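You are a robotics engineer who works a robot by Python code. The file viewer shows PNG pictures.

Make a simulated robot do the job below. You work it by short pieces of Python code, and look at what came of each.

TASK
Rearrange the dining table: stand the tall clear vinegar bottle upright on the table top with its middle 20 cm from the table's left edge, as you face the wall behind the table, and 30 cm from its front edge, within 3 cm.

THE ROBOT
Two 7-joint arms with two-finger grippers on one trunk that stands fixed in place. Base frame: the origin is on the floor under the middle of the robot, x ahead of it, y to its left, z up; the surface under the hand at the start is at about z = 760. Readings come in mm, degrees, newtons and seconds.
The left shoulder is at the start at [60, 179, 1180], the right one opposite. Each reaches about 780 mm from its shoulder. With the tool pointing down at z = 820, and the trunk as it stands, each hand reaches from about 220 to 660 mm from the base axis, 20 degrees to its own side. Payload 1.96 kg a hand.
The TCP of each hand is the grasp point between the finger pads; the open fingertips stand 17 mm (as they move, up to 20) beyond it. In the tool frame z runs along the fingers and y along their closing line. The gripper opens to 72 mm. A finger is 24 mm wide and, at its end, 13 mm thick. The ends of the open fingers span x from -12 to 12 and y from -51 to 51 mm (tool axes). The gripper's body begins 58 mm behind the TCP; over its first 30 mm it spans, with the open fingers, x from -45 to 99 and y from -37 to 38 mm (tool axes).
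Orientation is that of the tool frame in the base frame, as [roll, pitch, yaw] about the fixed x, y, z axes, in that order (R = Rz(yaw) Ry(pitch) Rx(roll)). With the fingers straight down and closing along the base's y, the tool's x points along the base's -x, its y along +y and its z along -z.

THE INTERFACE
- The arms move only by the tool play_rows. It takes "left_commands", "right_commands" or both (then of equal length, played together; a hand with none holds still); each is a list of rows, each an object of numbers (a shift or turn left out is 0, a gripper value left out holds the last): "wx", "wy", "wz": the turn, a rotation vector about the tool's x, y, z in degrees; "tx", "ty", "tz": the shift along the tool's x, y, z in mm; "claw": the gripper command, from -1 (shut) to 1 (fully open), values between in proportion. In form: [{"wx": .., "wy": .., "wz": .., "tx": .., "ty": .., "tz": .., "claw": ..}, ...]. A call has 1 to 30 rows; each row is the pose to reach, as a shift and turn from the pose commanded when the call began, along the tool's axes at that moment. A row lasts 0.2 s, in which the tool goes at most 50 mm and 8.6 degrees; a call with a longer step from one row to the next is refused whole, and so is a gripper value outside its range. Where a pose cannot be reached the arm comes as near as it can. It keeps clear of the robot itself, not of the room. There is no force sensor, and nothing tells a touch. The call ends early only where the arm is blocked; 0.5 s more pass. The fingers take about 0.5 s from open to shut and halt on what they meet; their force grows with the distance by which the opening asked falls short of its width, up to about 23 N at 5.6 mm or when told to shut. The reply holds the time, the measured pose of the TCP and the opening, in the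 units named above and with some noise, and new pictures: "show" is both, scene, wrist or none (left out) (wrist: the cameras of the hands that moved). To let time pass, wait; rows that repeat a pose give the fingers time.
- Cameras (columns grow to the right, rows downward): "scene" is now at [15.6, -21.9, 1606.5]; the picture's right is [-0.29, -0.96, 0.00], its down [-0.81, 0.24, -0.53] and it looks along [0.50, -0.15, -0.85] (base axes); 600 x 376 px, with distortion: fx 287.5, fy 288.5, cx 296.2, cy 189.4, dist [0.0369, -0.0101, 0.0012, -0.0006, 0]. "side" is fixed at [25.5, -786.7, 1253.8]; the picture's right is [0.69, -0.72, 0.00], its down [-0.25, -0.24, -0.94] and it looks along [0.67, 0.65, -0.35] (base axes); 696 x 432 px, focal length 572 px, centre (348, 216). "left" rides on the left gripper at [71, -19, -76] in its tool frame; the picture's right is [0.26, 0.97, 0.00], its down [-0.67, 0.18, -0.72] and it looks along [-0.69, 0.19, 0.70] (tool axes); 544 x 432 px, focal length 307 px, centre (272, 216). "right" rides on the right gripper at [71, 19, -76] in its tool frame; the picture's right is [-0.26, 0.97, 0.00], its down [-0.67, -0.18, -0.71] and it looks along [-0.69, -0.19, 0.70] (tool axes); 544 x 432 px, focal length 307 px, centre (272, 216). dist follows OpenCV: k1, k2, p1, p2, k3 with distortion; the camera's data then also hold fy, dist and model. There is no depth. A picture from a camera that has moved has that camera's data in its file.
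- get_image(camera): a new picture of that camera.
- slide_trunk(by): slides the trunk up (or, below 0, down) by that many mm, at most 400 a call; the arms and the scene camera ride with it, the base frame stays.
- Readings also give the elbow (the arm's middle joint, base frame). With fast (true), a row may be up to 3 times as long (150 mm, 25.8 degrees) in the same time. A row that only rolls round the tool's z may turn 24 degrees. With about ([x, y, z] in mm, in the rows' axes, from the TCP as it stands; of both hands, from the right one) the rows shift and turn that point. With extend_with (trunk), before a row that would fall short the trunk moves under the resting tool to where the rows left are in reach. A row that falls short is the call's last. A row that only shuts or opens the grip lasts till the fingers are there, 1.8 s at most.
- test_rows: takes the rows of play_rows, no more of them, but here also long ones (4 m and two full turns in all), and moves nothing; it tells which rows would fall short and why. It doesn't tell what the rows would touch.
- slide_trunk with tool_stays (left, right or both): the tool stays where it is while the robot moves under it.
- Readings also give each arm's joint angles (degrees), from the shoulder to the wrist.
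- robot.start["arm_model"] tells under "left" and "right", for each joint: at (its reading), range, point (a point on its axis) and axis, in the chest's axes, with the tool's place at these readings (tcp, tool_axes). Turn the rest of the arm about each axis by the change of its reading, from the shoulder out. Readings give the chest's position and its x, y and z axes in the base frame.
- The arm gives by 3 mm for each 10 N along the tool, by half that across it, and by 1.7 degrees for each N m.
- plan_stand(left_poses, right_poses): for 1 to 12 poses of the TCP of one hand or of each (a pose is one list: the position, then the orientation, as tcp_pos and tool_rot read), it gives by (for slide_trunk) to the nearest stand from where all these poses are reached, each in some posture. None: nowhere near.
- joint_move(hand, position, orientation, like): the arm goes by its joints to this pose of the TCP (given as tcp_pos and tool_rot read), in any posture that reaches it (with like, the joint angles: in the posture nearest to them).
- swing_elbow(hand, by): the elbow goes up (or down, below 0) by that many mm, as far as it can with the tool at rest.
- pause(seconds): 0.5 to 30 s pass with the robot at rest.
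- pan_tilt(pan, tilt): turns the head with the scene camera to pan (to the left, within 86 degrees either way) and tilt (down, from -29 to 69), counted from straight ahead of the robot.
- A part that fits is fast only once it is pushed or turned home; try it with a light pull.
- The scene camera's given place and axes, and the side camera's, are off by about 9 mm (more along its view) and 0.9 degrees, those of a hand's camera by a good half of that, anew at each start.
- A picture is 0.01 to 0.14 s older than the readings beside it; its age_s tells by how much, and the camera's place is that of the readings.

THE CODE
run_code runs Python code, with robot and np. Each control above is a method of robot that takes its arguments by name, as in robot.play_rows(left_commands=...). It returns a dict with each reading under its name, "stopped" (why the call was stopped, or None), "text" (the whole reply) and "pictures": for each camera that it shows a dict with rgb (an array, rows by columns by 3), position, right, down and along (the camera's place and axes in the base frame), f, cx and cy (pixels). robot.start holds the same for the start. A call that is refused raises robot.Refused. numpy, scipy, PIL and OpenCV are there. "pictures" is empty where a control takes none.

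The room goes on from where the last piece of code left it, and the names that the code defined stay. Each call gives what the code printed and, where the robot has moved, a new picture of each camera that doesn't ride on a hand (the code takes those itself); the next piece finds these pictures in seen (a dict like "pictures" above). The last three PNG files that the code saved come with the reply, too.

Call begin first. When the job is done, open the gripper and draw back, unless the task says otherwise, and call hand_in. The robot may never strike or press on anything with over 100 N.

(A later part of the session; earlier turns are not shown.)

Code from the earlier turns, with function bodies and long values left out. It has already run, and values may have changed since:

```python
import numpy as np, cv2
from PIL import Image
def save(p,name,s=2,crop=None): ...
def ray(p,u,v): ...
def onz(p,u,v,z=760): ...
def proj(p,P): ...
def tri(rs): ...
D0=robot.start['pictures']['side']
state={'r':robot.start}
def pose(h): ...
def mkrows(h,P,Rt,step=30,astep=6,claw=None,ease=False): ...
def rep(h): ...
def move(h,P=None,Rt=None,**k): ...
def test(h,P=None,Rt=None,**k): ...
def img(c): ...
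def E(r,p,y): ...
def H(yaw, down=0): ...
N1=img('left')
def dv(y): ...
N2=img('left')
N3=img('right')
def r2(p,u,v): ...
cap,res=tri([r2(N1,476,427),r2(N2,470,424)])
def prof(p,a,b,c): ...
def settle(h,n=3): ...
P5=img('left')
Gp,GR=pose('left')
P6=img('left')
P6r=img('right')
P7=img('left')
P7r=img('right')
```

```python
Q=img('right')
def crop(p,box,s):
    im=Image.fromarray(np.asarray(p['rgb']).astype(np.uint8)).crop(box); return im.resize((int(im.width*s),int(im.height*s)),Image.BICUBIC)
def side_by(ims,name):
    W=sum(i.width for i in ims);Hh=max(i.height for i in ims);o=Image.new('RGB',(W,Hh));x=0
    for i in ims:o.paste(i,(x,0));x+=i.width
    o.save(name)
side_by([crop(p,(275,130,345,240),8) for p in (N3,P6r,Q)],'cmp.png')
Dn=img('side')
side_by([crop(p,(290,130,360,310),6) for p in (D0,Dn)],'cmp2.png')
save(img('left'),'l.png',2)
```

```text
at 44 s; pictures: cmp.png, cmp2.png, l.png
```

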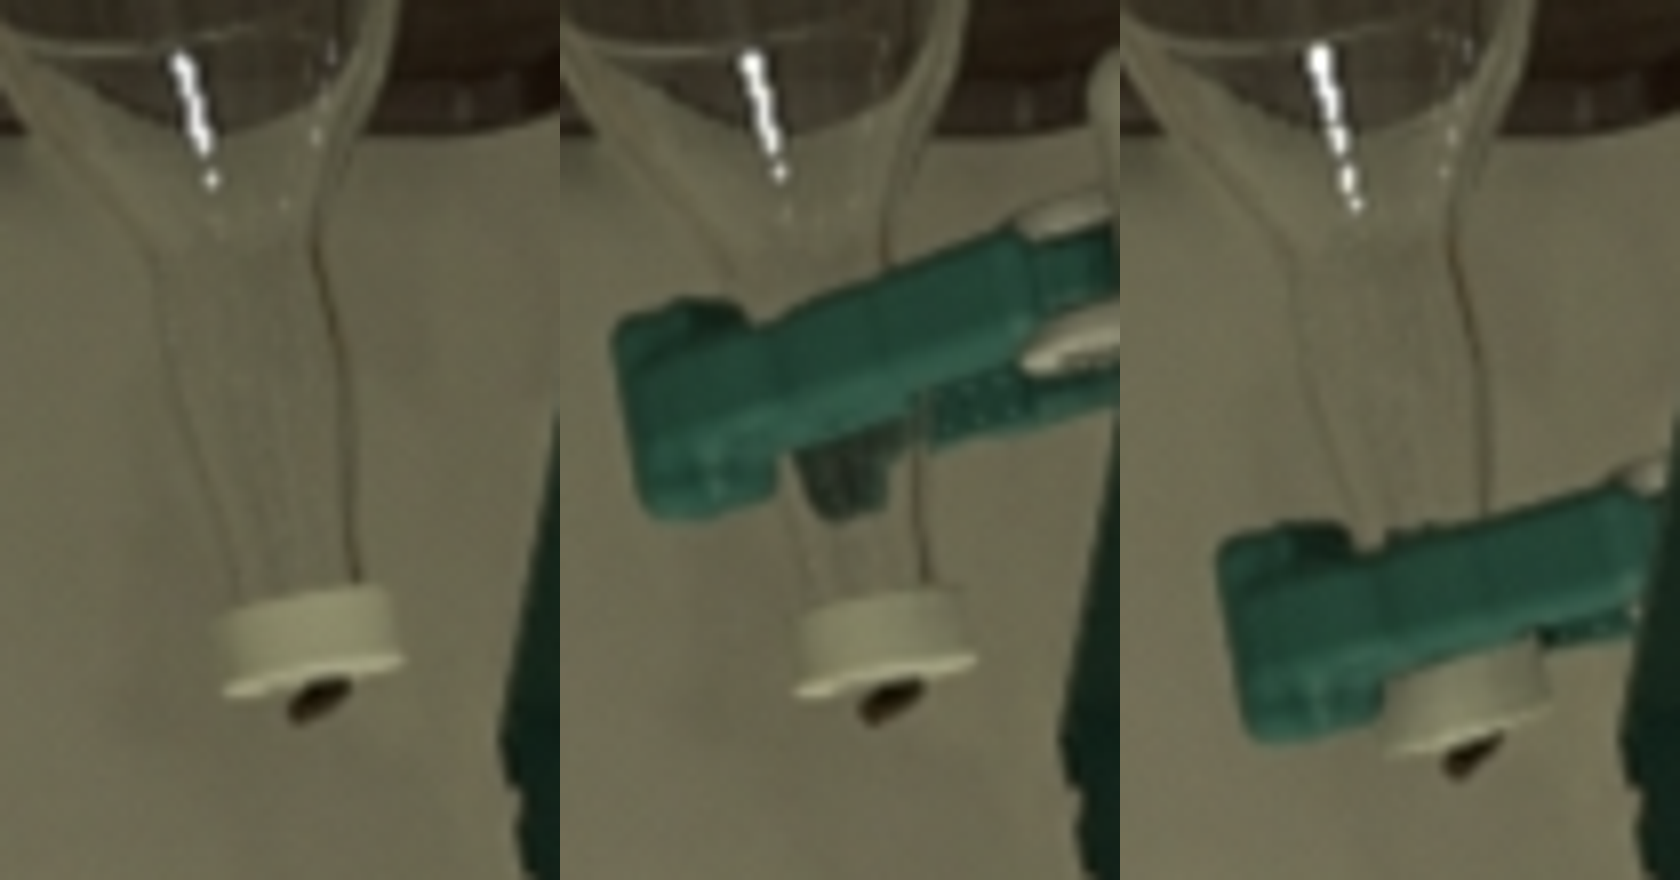

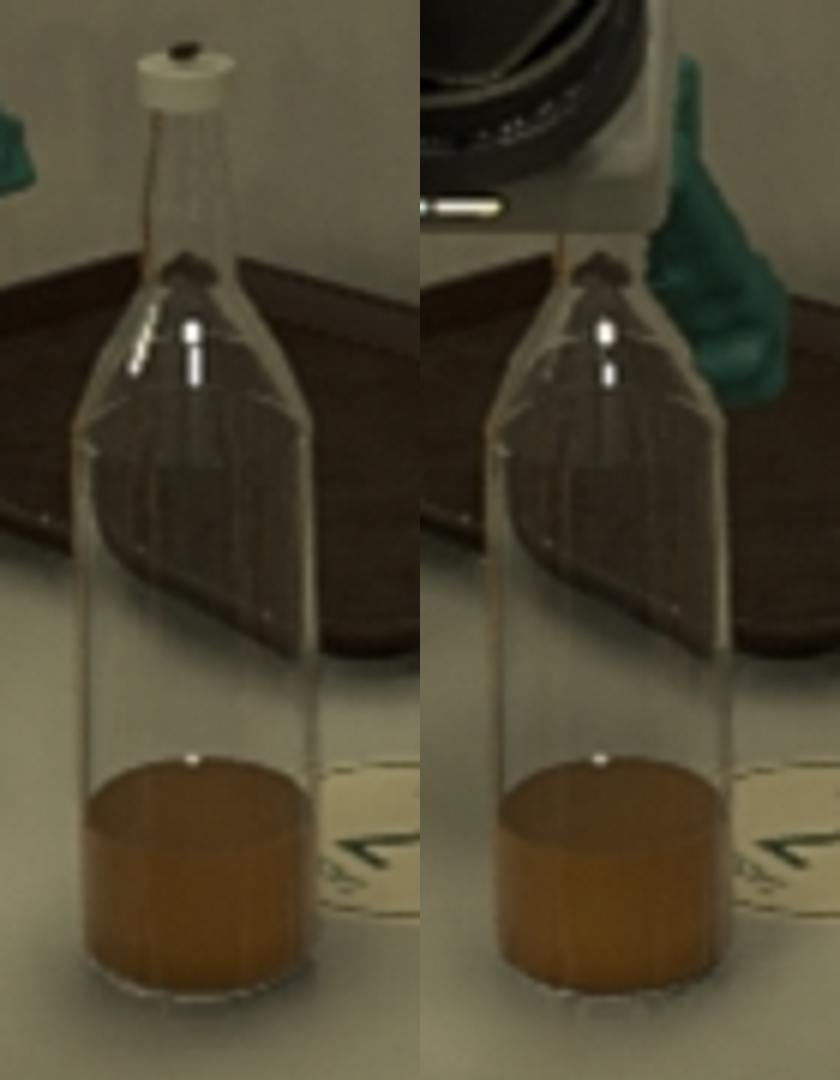

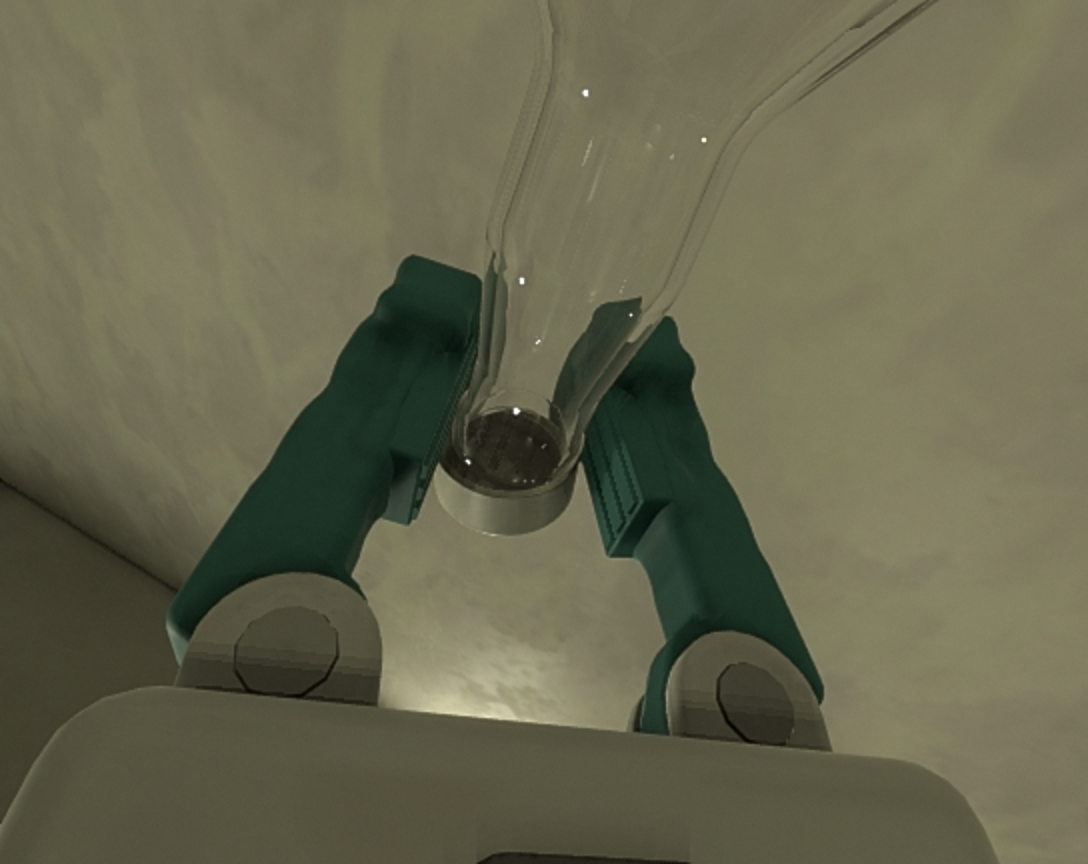

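```python
state['r']=robot.play_rows(left_commands=[{'tx':t} for t in (1,2.5,4,5.5,7,8)]);rep('left')
Q2=img('right');L2=img('left')
side_by([crop(p,(275,130,345,240),8) for p in (N3,Q,Q2)],'cmp.png')
save(L2,'l.png',4,(120,90,420,340))
```

```text
left 44.8 [654.3, -124.9, 1020.9] [-52.6, 88.8, -77.5] 16.4 [-15.3, 69.8, 18.2, 75.4, -4.0, -54.1, -13.8] elb [311.8, 99.0, 1243.5] stopped None
at 45 s; pictures: scene, side, cmp.png, l.png
```

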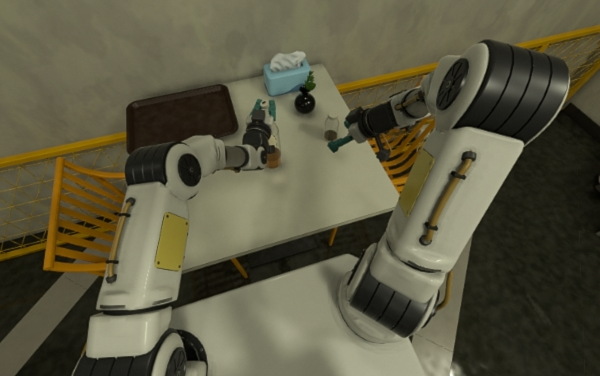

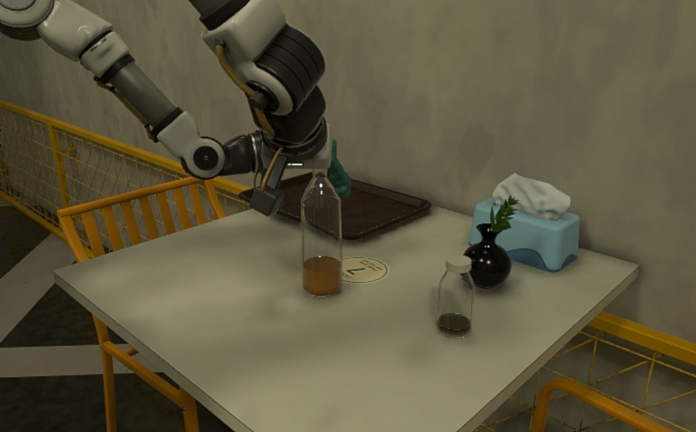

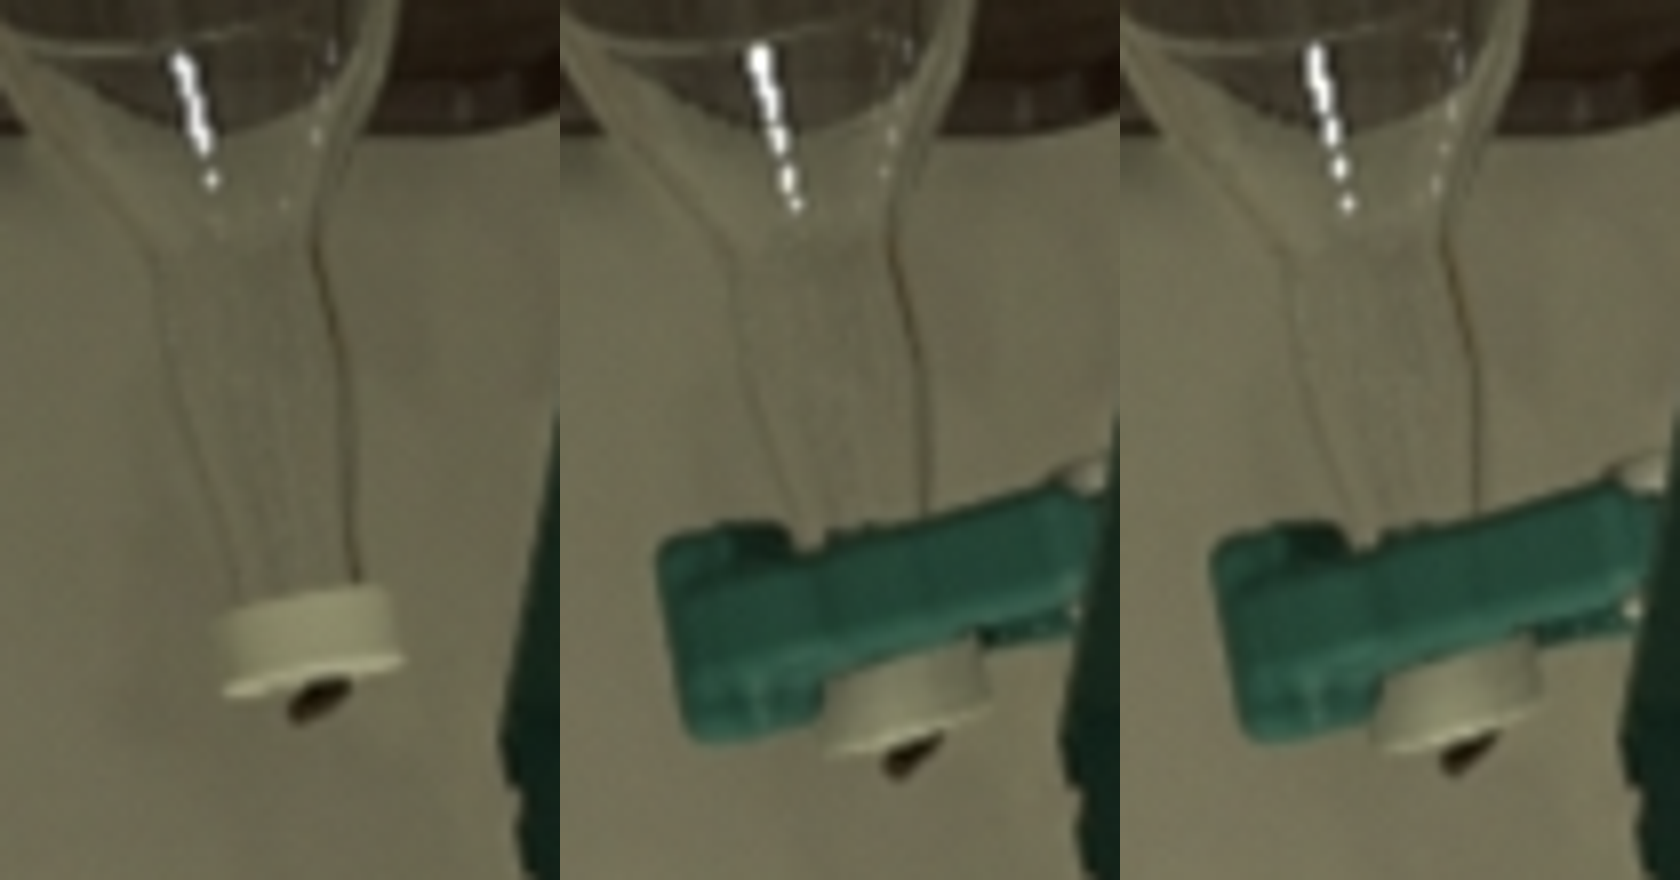

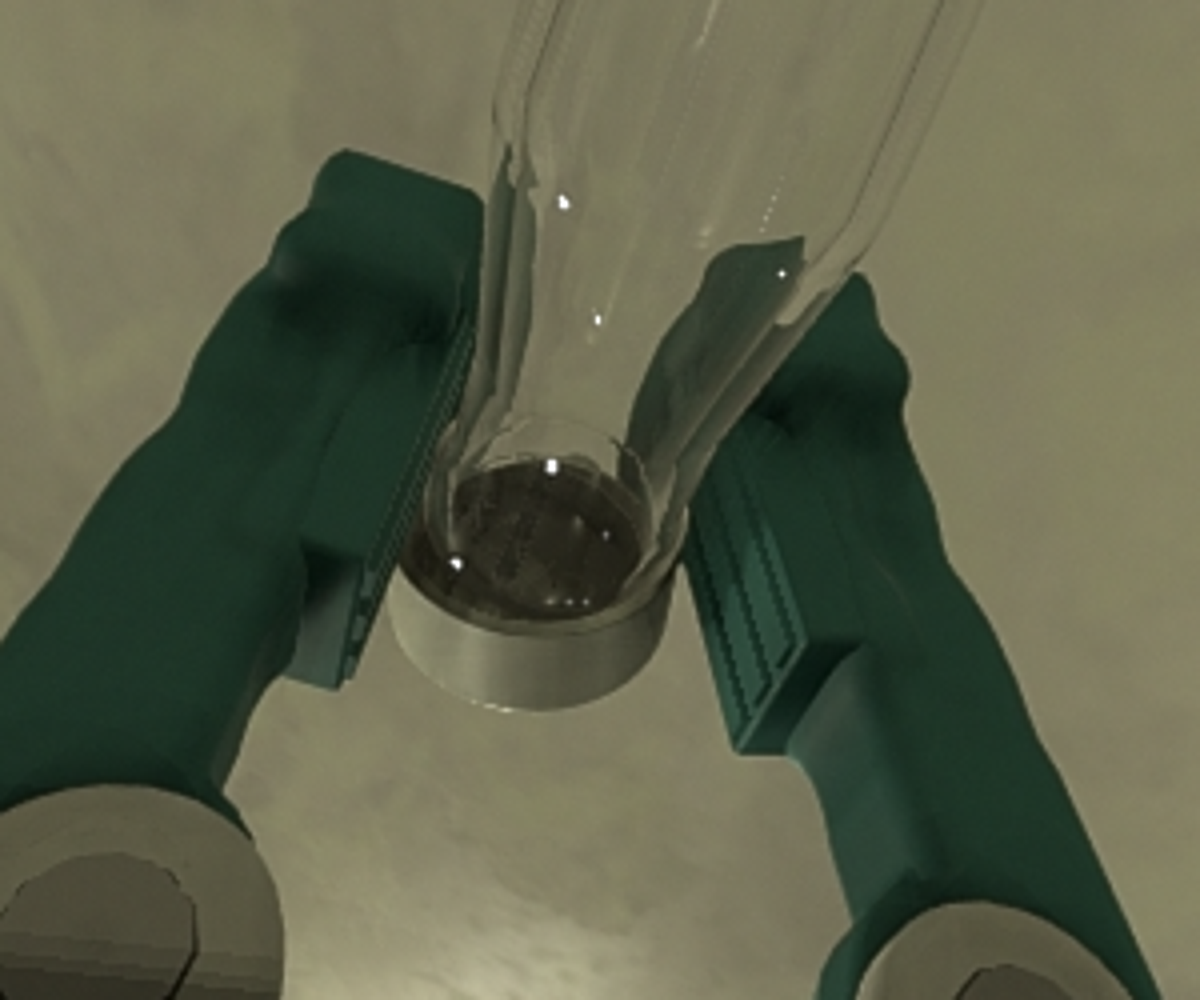

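```python
state['r']=robot.play_rows(left_commands=[{'tx':-t} for t in (2,4,6)]);rep('left')
def avg(c,n=4):
    ps=[img(c) for i in range(n)]; p=dict(ps[-1]); p['rgb']=np.mean([np.asarray(q['rgb'],float) for q in ps],0); return p
def enh(p,box,s,lo=None,hi=None):
    a=np.asarray(p['rgb'],float)[box[1]:box[3],box[0]:box[2]]
    lo=np.percentile(a,1) if lo is None else lo; hi=np.percentile(a,99.5) if hi is None else hi
    a=np.clip((a-lo)/(hi-lo),0,1)**0.8*255
    im=Image.fromarray(a.astype(np.uint8)); return im.resize((int(im.width*s),int(im.height*s)),Image.LANCZOS)
L3=avg('left')
side_by([enh(P6,(190,215,295,310),8),enh(L3,(200,180,305,275),8)],'cmp.png')
```

```text
left 45.6 [654.4, -124.9, 1020.9] [-57.3, 89.0, -82.4] 16.7 [-15.3, 69.4, 18.2, 75.9, -3.8, -54.1, -13.9] elb [312.5, 98.4, 1242.9] stopped None
at 46 s; pictures: scene, side, cmp.png
```

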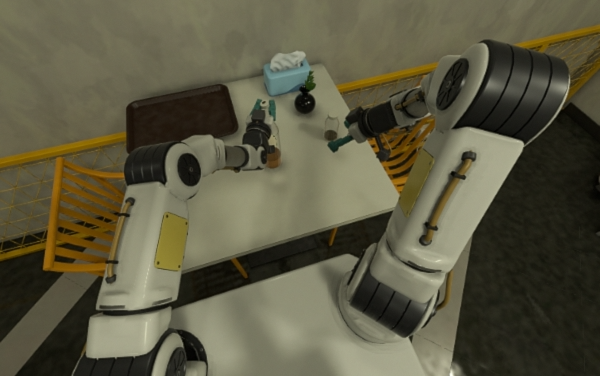

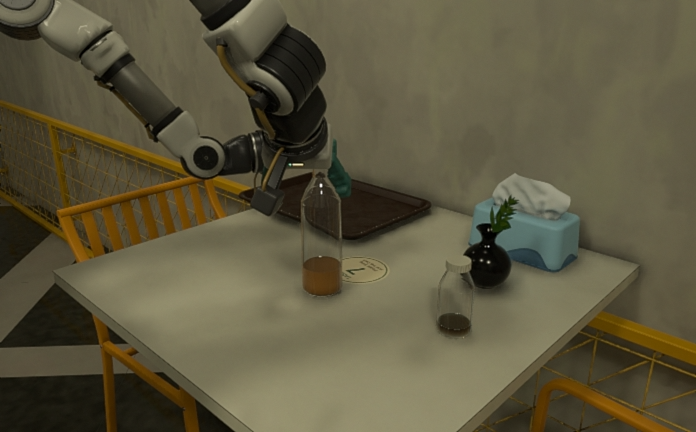

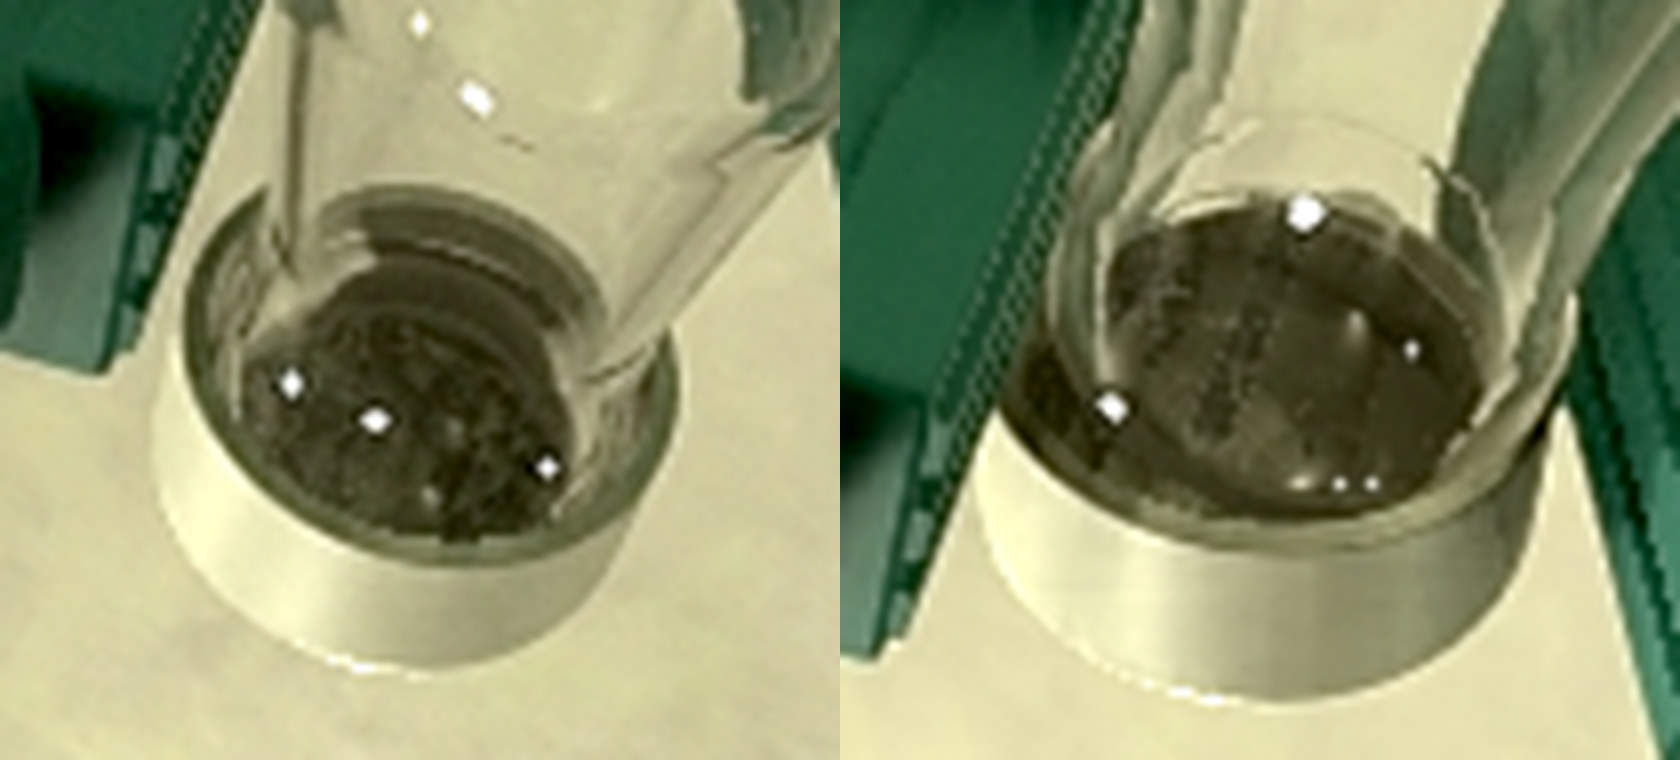

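```python
state['r']=robot.play_rows(left_commands=[{'claw':-0.36}]*2);rep('left')
state['r']=robot.pause(seconds=0.5);rep('left')
L4=avg('left');Q4=avg('right')
side_by([enh(L3,(200,180,305,275),8),enh(L4,(200,180,305,275),8)],'cmp.png')
side_by([crop(p,(275,130,345,240),8) for p in (N3,Q2,Q4)],'cmp2.png')
```

```text
left 47.0 [653.8, -123.8, 1019.3] [-11.9, 89.8, -36.9] 22.6 [-15.5, 69.2, 18.0, 76.3, -3.6, -54.1, -14.6] elb [312.5, 98.4, 1242.9] stopped None
left 47.5 [653.7, -123.8, 1019.3] [-14.3, 89.7, -39.3] 22.6 [-15.5, 69.3, 18.0, 76.3, -3.6, -54.2, -14.6] elb [312.5, 98.4, 1242.9] stopped None
at 47 s; pictures: scene, side, cmp.png, cmp2.png
```

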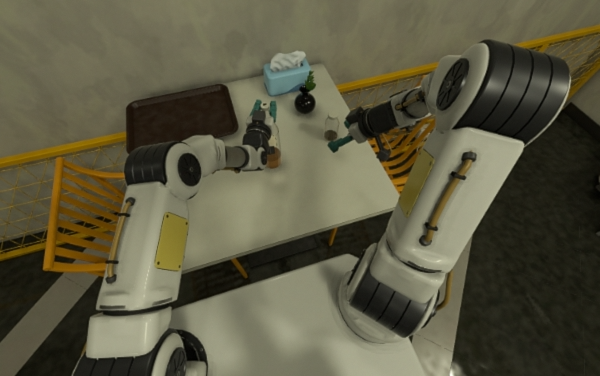

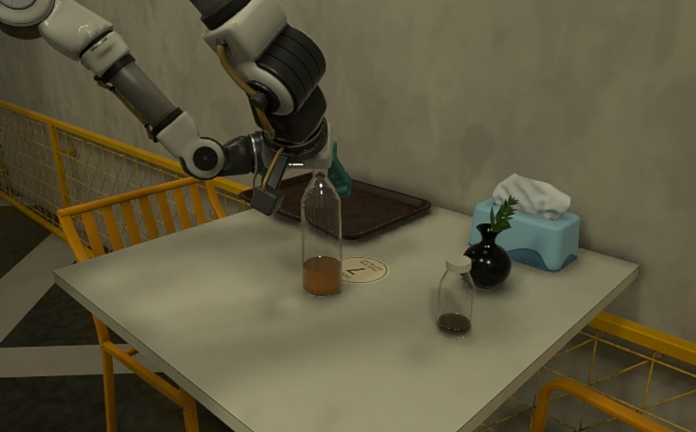

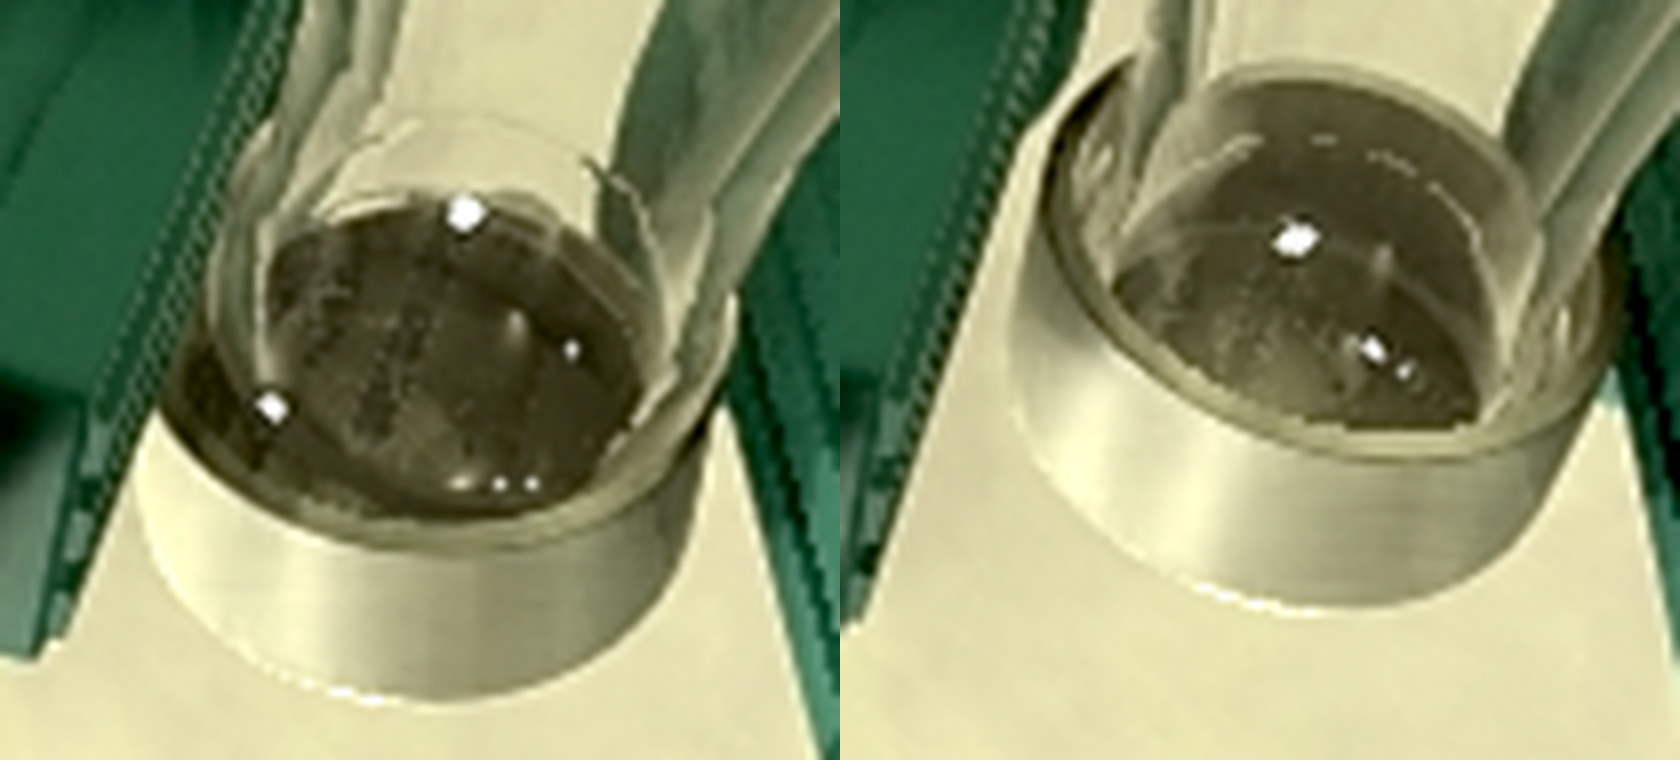

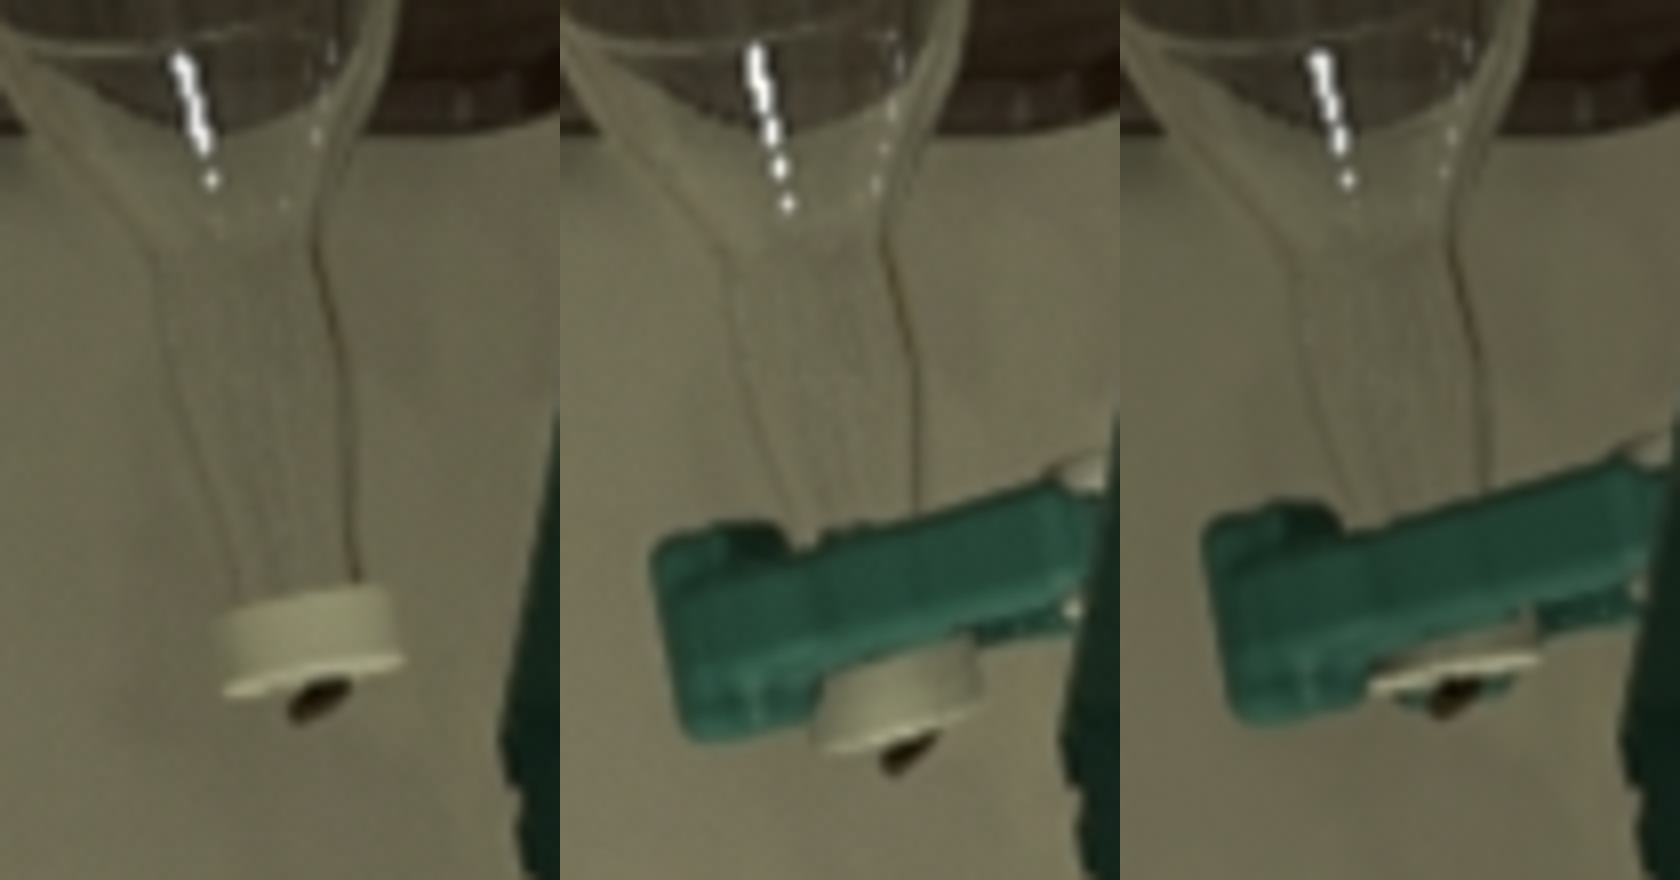

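```python
state['r']=robot.play_rows(left_commands=[{'claw':1}]*2);rep('left')
L5=avg('left')
state['r']=robot.play_rows(left_commands=[{'tz':-t} for t in (5,15,30,50,75,95,105)]);rep('left')
Q5=avg('right')
side_by([crop(p,(275,130,345,240),8) for p in (N3,Q5)],'cmp2.png')
def rad(p,u,v,c):
    o,dd=r2(p,u,v); n=np.array([-dd[1],dd[0]]);n/=np.linalg.norm(n); t=((c-o)[:2]@dd[:2])/(dd[:2]@dd[:2]); return round(float((c-o)[:2]@n),1), round(float(o[2]+t*dd[2]))
for p,pts in ((N1,[(442,170),(602,197),(471,0),(643,10),(458,80),(625,90)]),(N2,[(442,160),(598,198),(467,0),(641,0)])):
    print([rad(p,u,v,cap) for u,v in pts])
save(N1,'n1z.png',6,(200,0,340,130))
```

```text
left 49.2 [653.9, -124.0, 1019.7] [12.0, 89.9, -12.9] 71.4 [-15.5, 69.1, 17.9, 76.3, -3.5, -53.9, -14.7] elb [311.3, 97.1, 1246.5] stopped None
left 51.6 [559.7, -79.9, 1017.7] [3.1, 89.9, -21.8] 71.4 [-10.4, 57.6, 19.9, 106.7, -3.6, -71.8, -15.6] elb [294.8, 122.1, 1292.9] stopped None
[(32.0, 929), (-32.4, 925), (33.4, 862), (-34.6, 848), (32.5, 894), (-33.5, 881)]
[(30.8, 924), (-33.5, 924), (33.2, 861), (-35.2, 842)]
at 52 s; pictures: scene, side, cmp2.png, n1z.png
```

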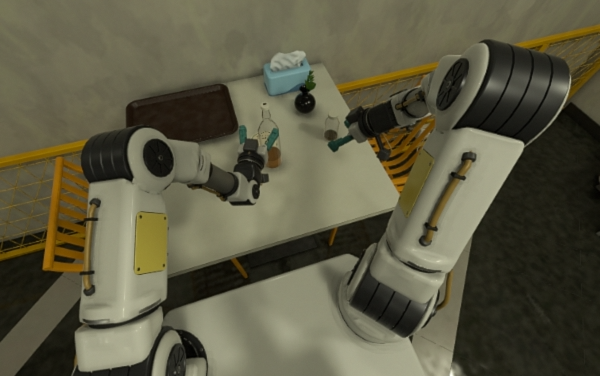

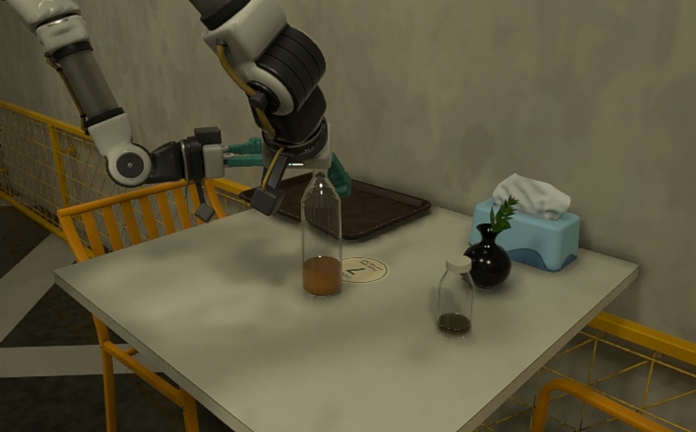

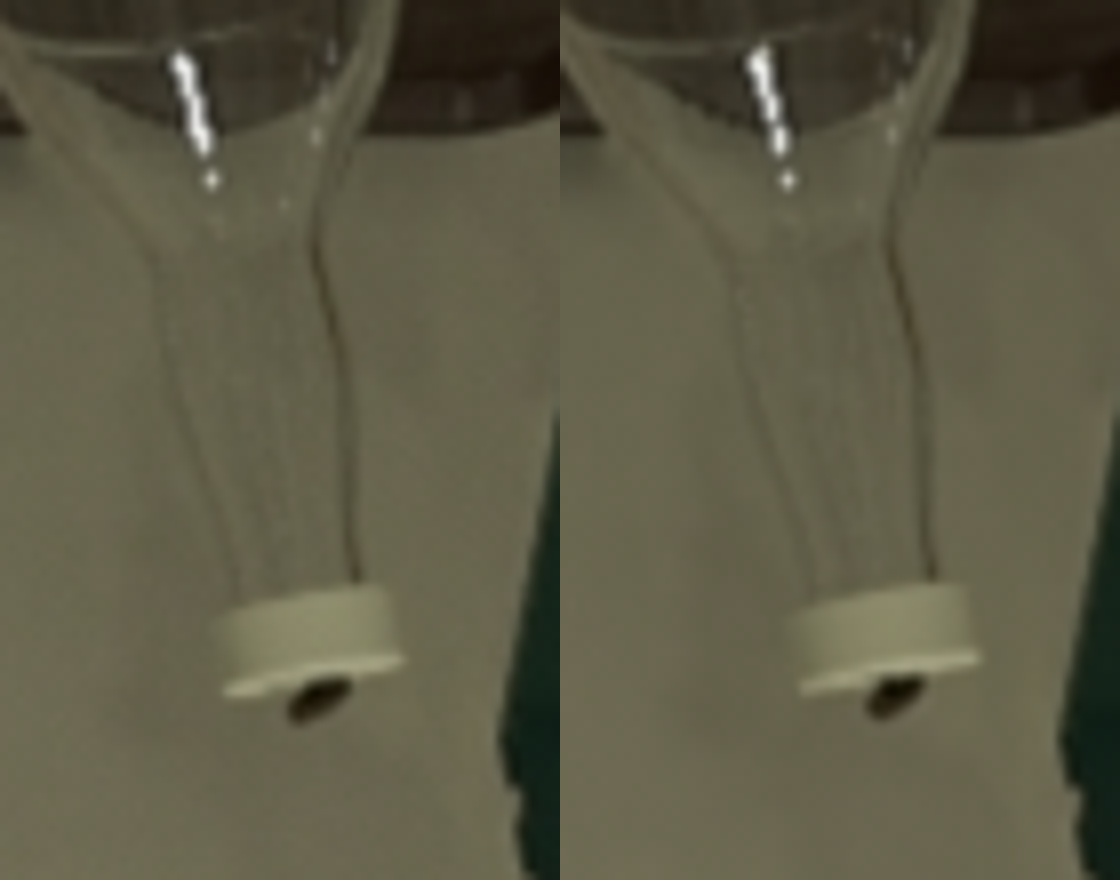

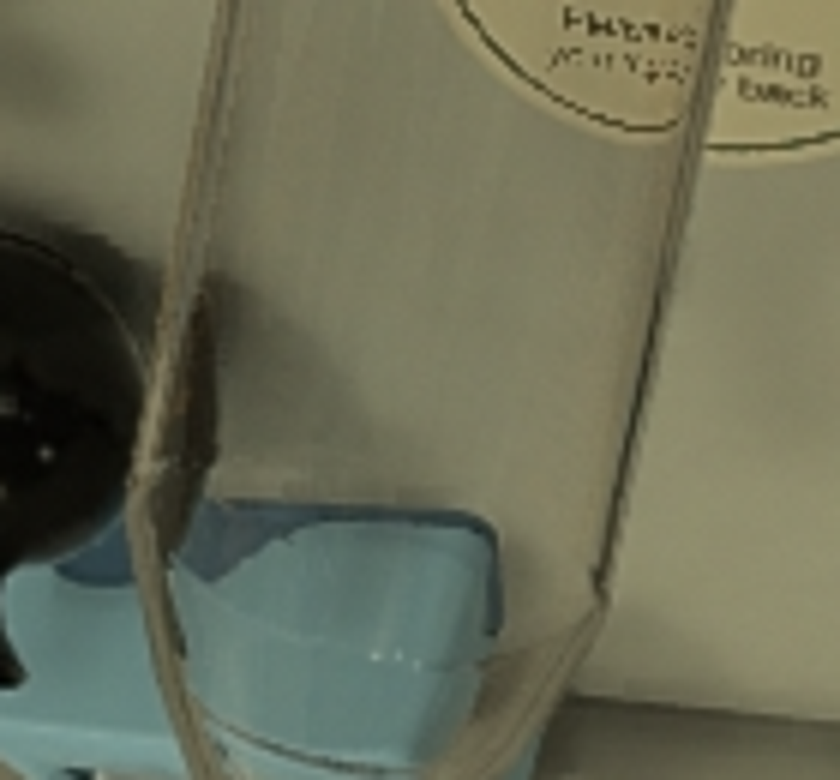

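```python
state['r']=robot.slide_trunk(by=-100);rep('left');rep('right')
Bc=np.array([648.5,-121.7,900.])
move('left',Bc-dv(-25)*95,H(-25,0),step=10)
L6=avg('left');save(L6,'l.png');Q6=avg('right');save(Q6,'r.png')
```

```text
left 53.4 [559.2, -81.4, 919.0] [8.9, 89.9, -16.1] 71.4 [-10.3, 58.0, 20.0, 106.4, -3.8, -71.9, -15.7] elb [299.3, 125.3, 1193.3] stopped None
right 53.4 [469.3, -291.6, 939.1] [-179.4, 40.1, -139.6] 71.8 [48.0, 26.3, 18.9, 116.7, 54.4, 37.1, -116.4] elb [170.5, -281.3, 1304.2] stopped None
left 54.2 [561.8, -81.3, 899.0] [18.0, 89.9, -7.1] 71.4 [-10.9, 61.7, 19.1, 103.7, -4.8, -72.9, -15.4] elb [307.0, 123.6, 1178.4] stopped None
at 54 s; pictures: scene, side, l.png, r.png
```

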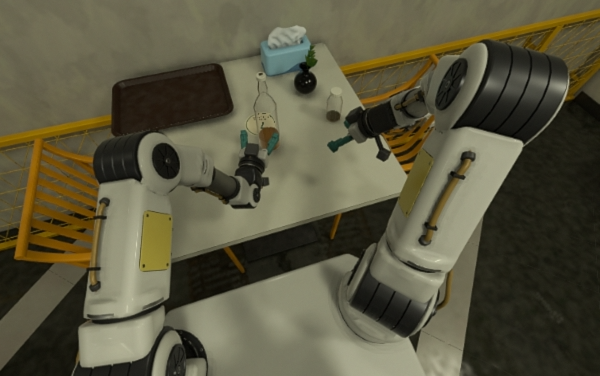

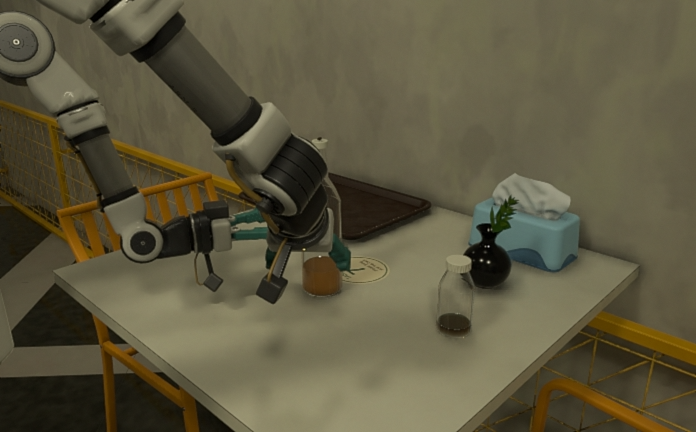

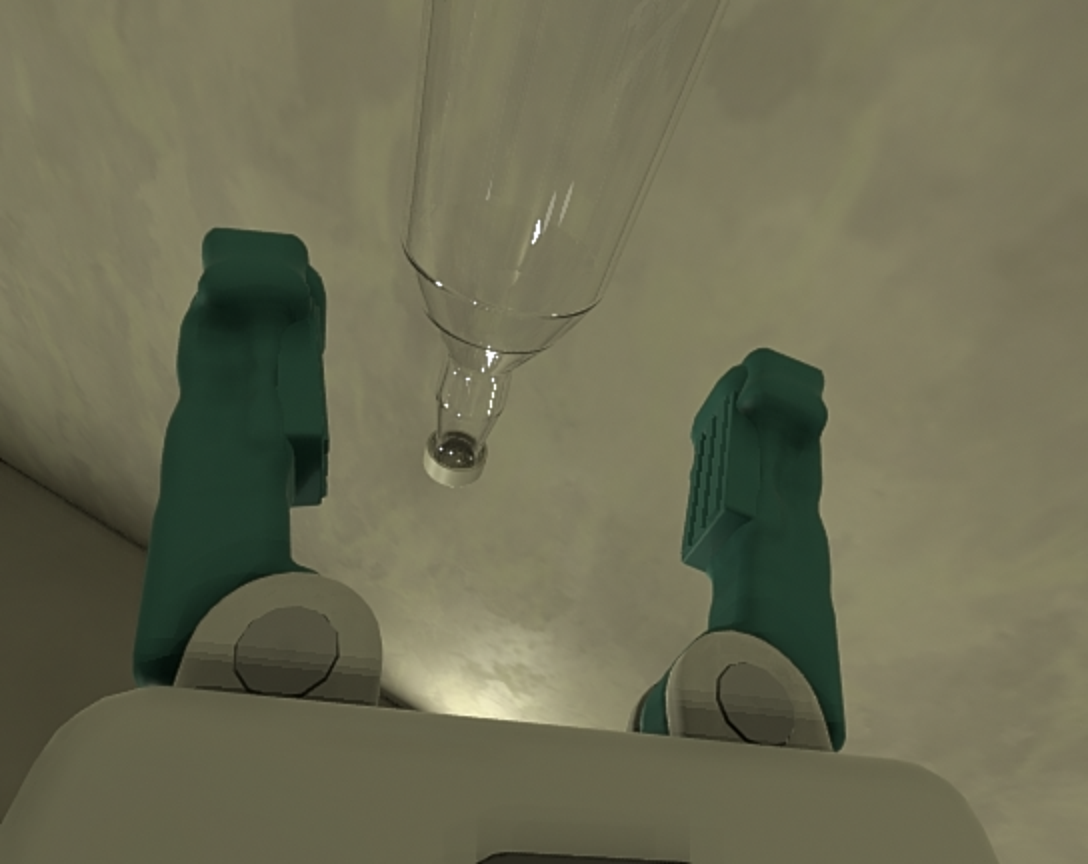

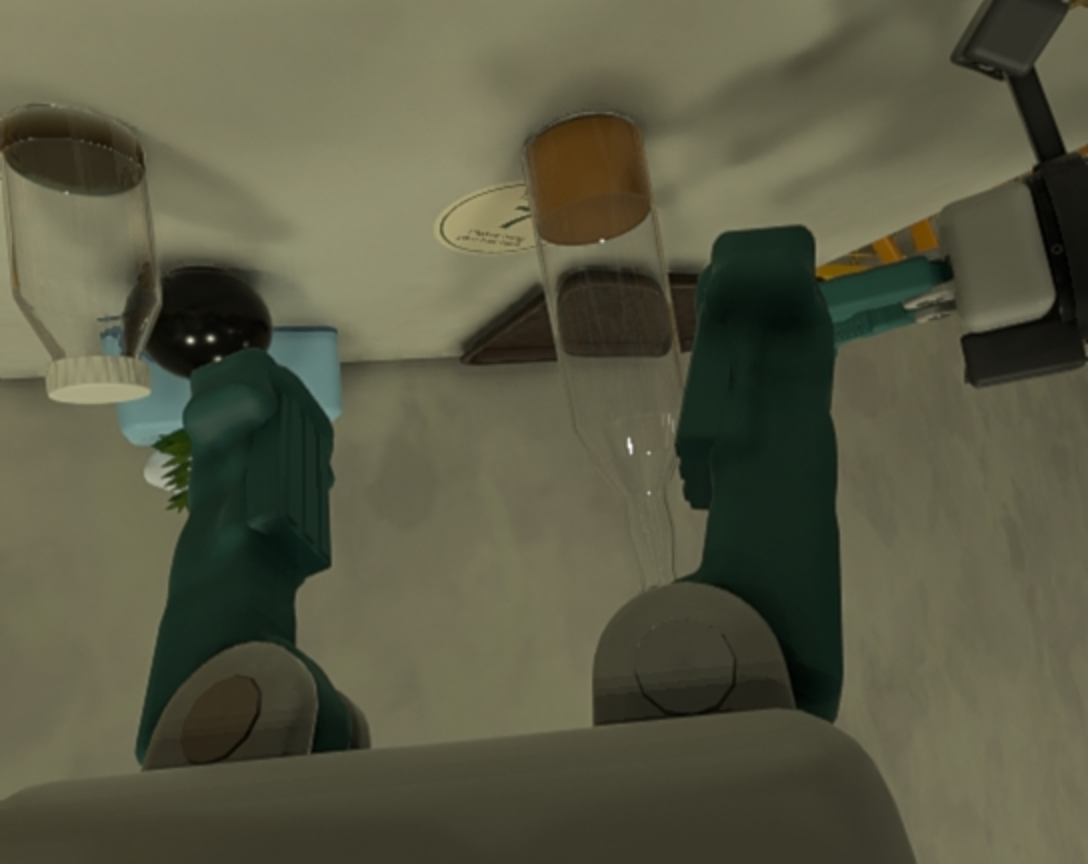

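```python
def toolpt(p,u,v,z,P,Rr): return Rr.inv().apply(onz(p,u,v,z)-P)
print('gripped cap',toolpt(P6,120+489/4-.5,90+713/4-.5,1025,Gp,GR))
Pn,Rn=pose('left')
print('now cap',toolpt(L6,455/2-.25,459/2-.25,1025,Pn,Rn), onz(L6,455/2-.25,459/2-.25,1025))
c=onz(L6,455/2-.25,459/2-.25,1025)
print([rad(L6,u,v,c) for u,v in [(402,245),(603,297),(429,0),(729,0),(415,120),(662,155)]])
save(L6,'l.png',5,(180,0,380,250))
```

```text
gripped cap [-35.2  -4.3  -2.6]
now cap [-125.8   -5.8   96.8] [ 646.8 -127.6 1025. ]
[(31.4, 930), (-32.8, 928), (31.7, 866), (-34.4, 847), (31.8, 893), (-33.4, 883)]
at 54 s; pictures: l.png
```

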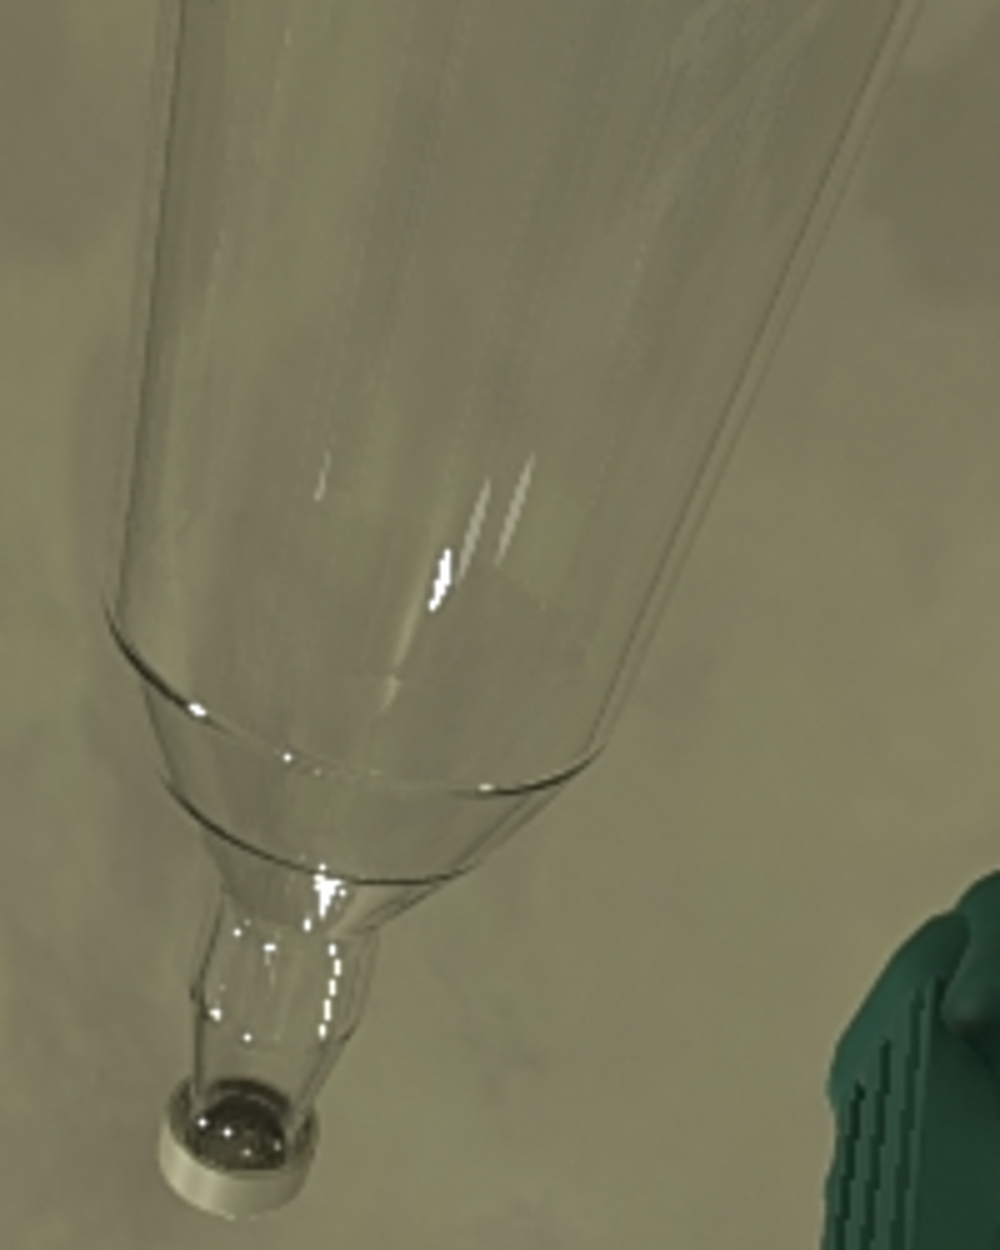

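```python
state['r']=robot.play_rows(left_commands=[{'tz':t,'ty':-t/55*0.8,'claw':1} for t in (5,14,24,34,44,51,55)]);rep('left')
L7=avg('left');save(L7,'l.png')
S=avg('scene');save(S,'s4.png',10,(230,65,300,165))
```

```text
left 55.9 [612.1, -105.3, 898.8] [10.5, 89.9, -14.5] 71.4 [-13.1, 67.1, 18.9, 88.4, -4.7, -63.4, -15.3] elb [312.1, 110.2, 1152.3] stopped None
at 56 s; pictures: scene, side, l.png, s4.png
```

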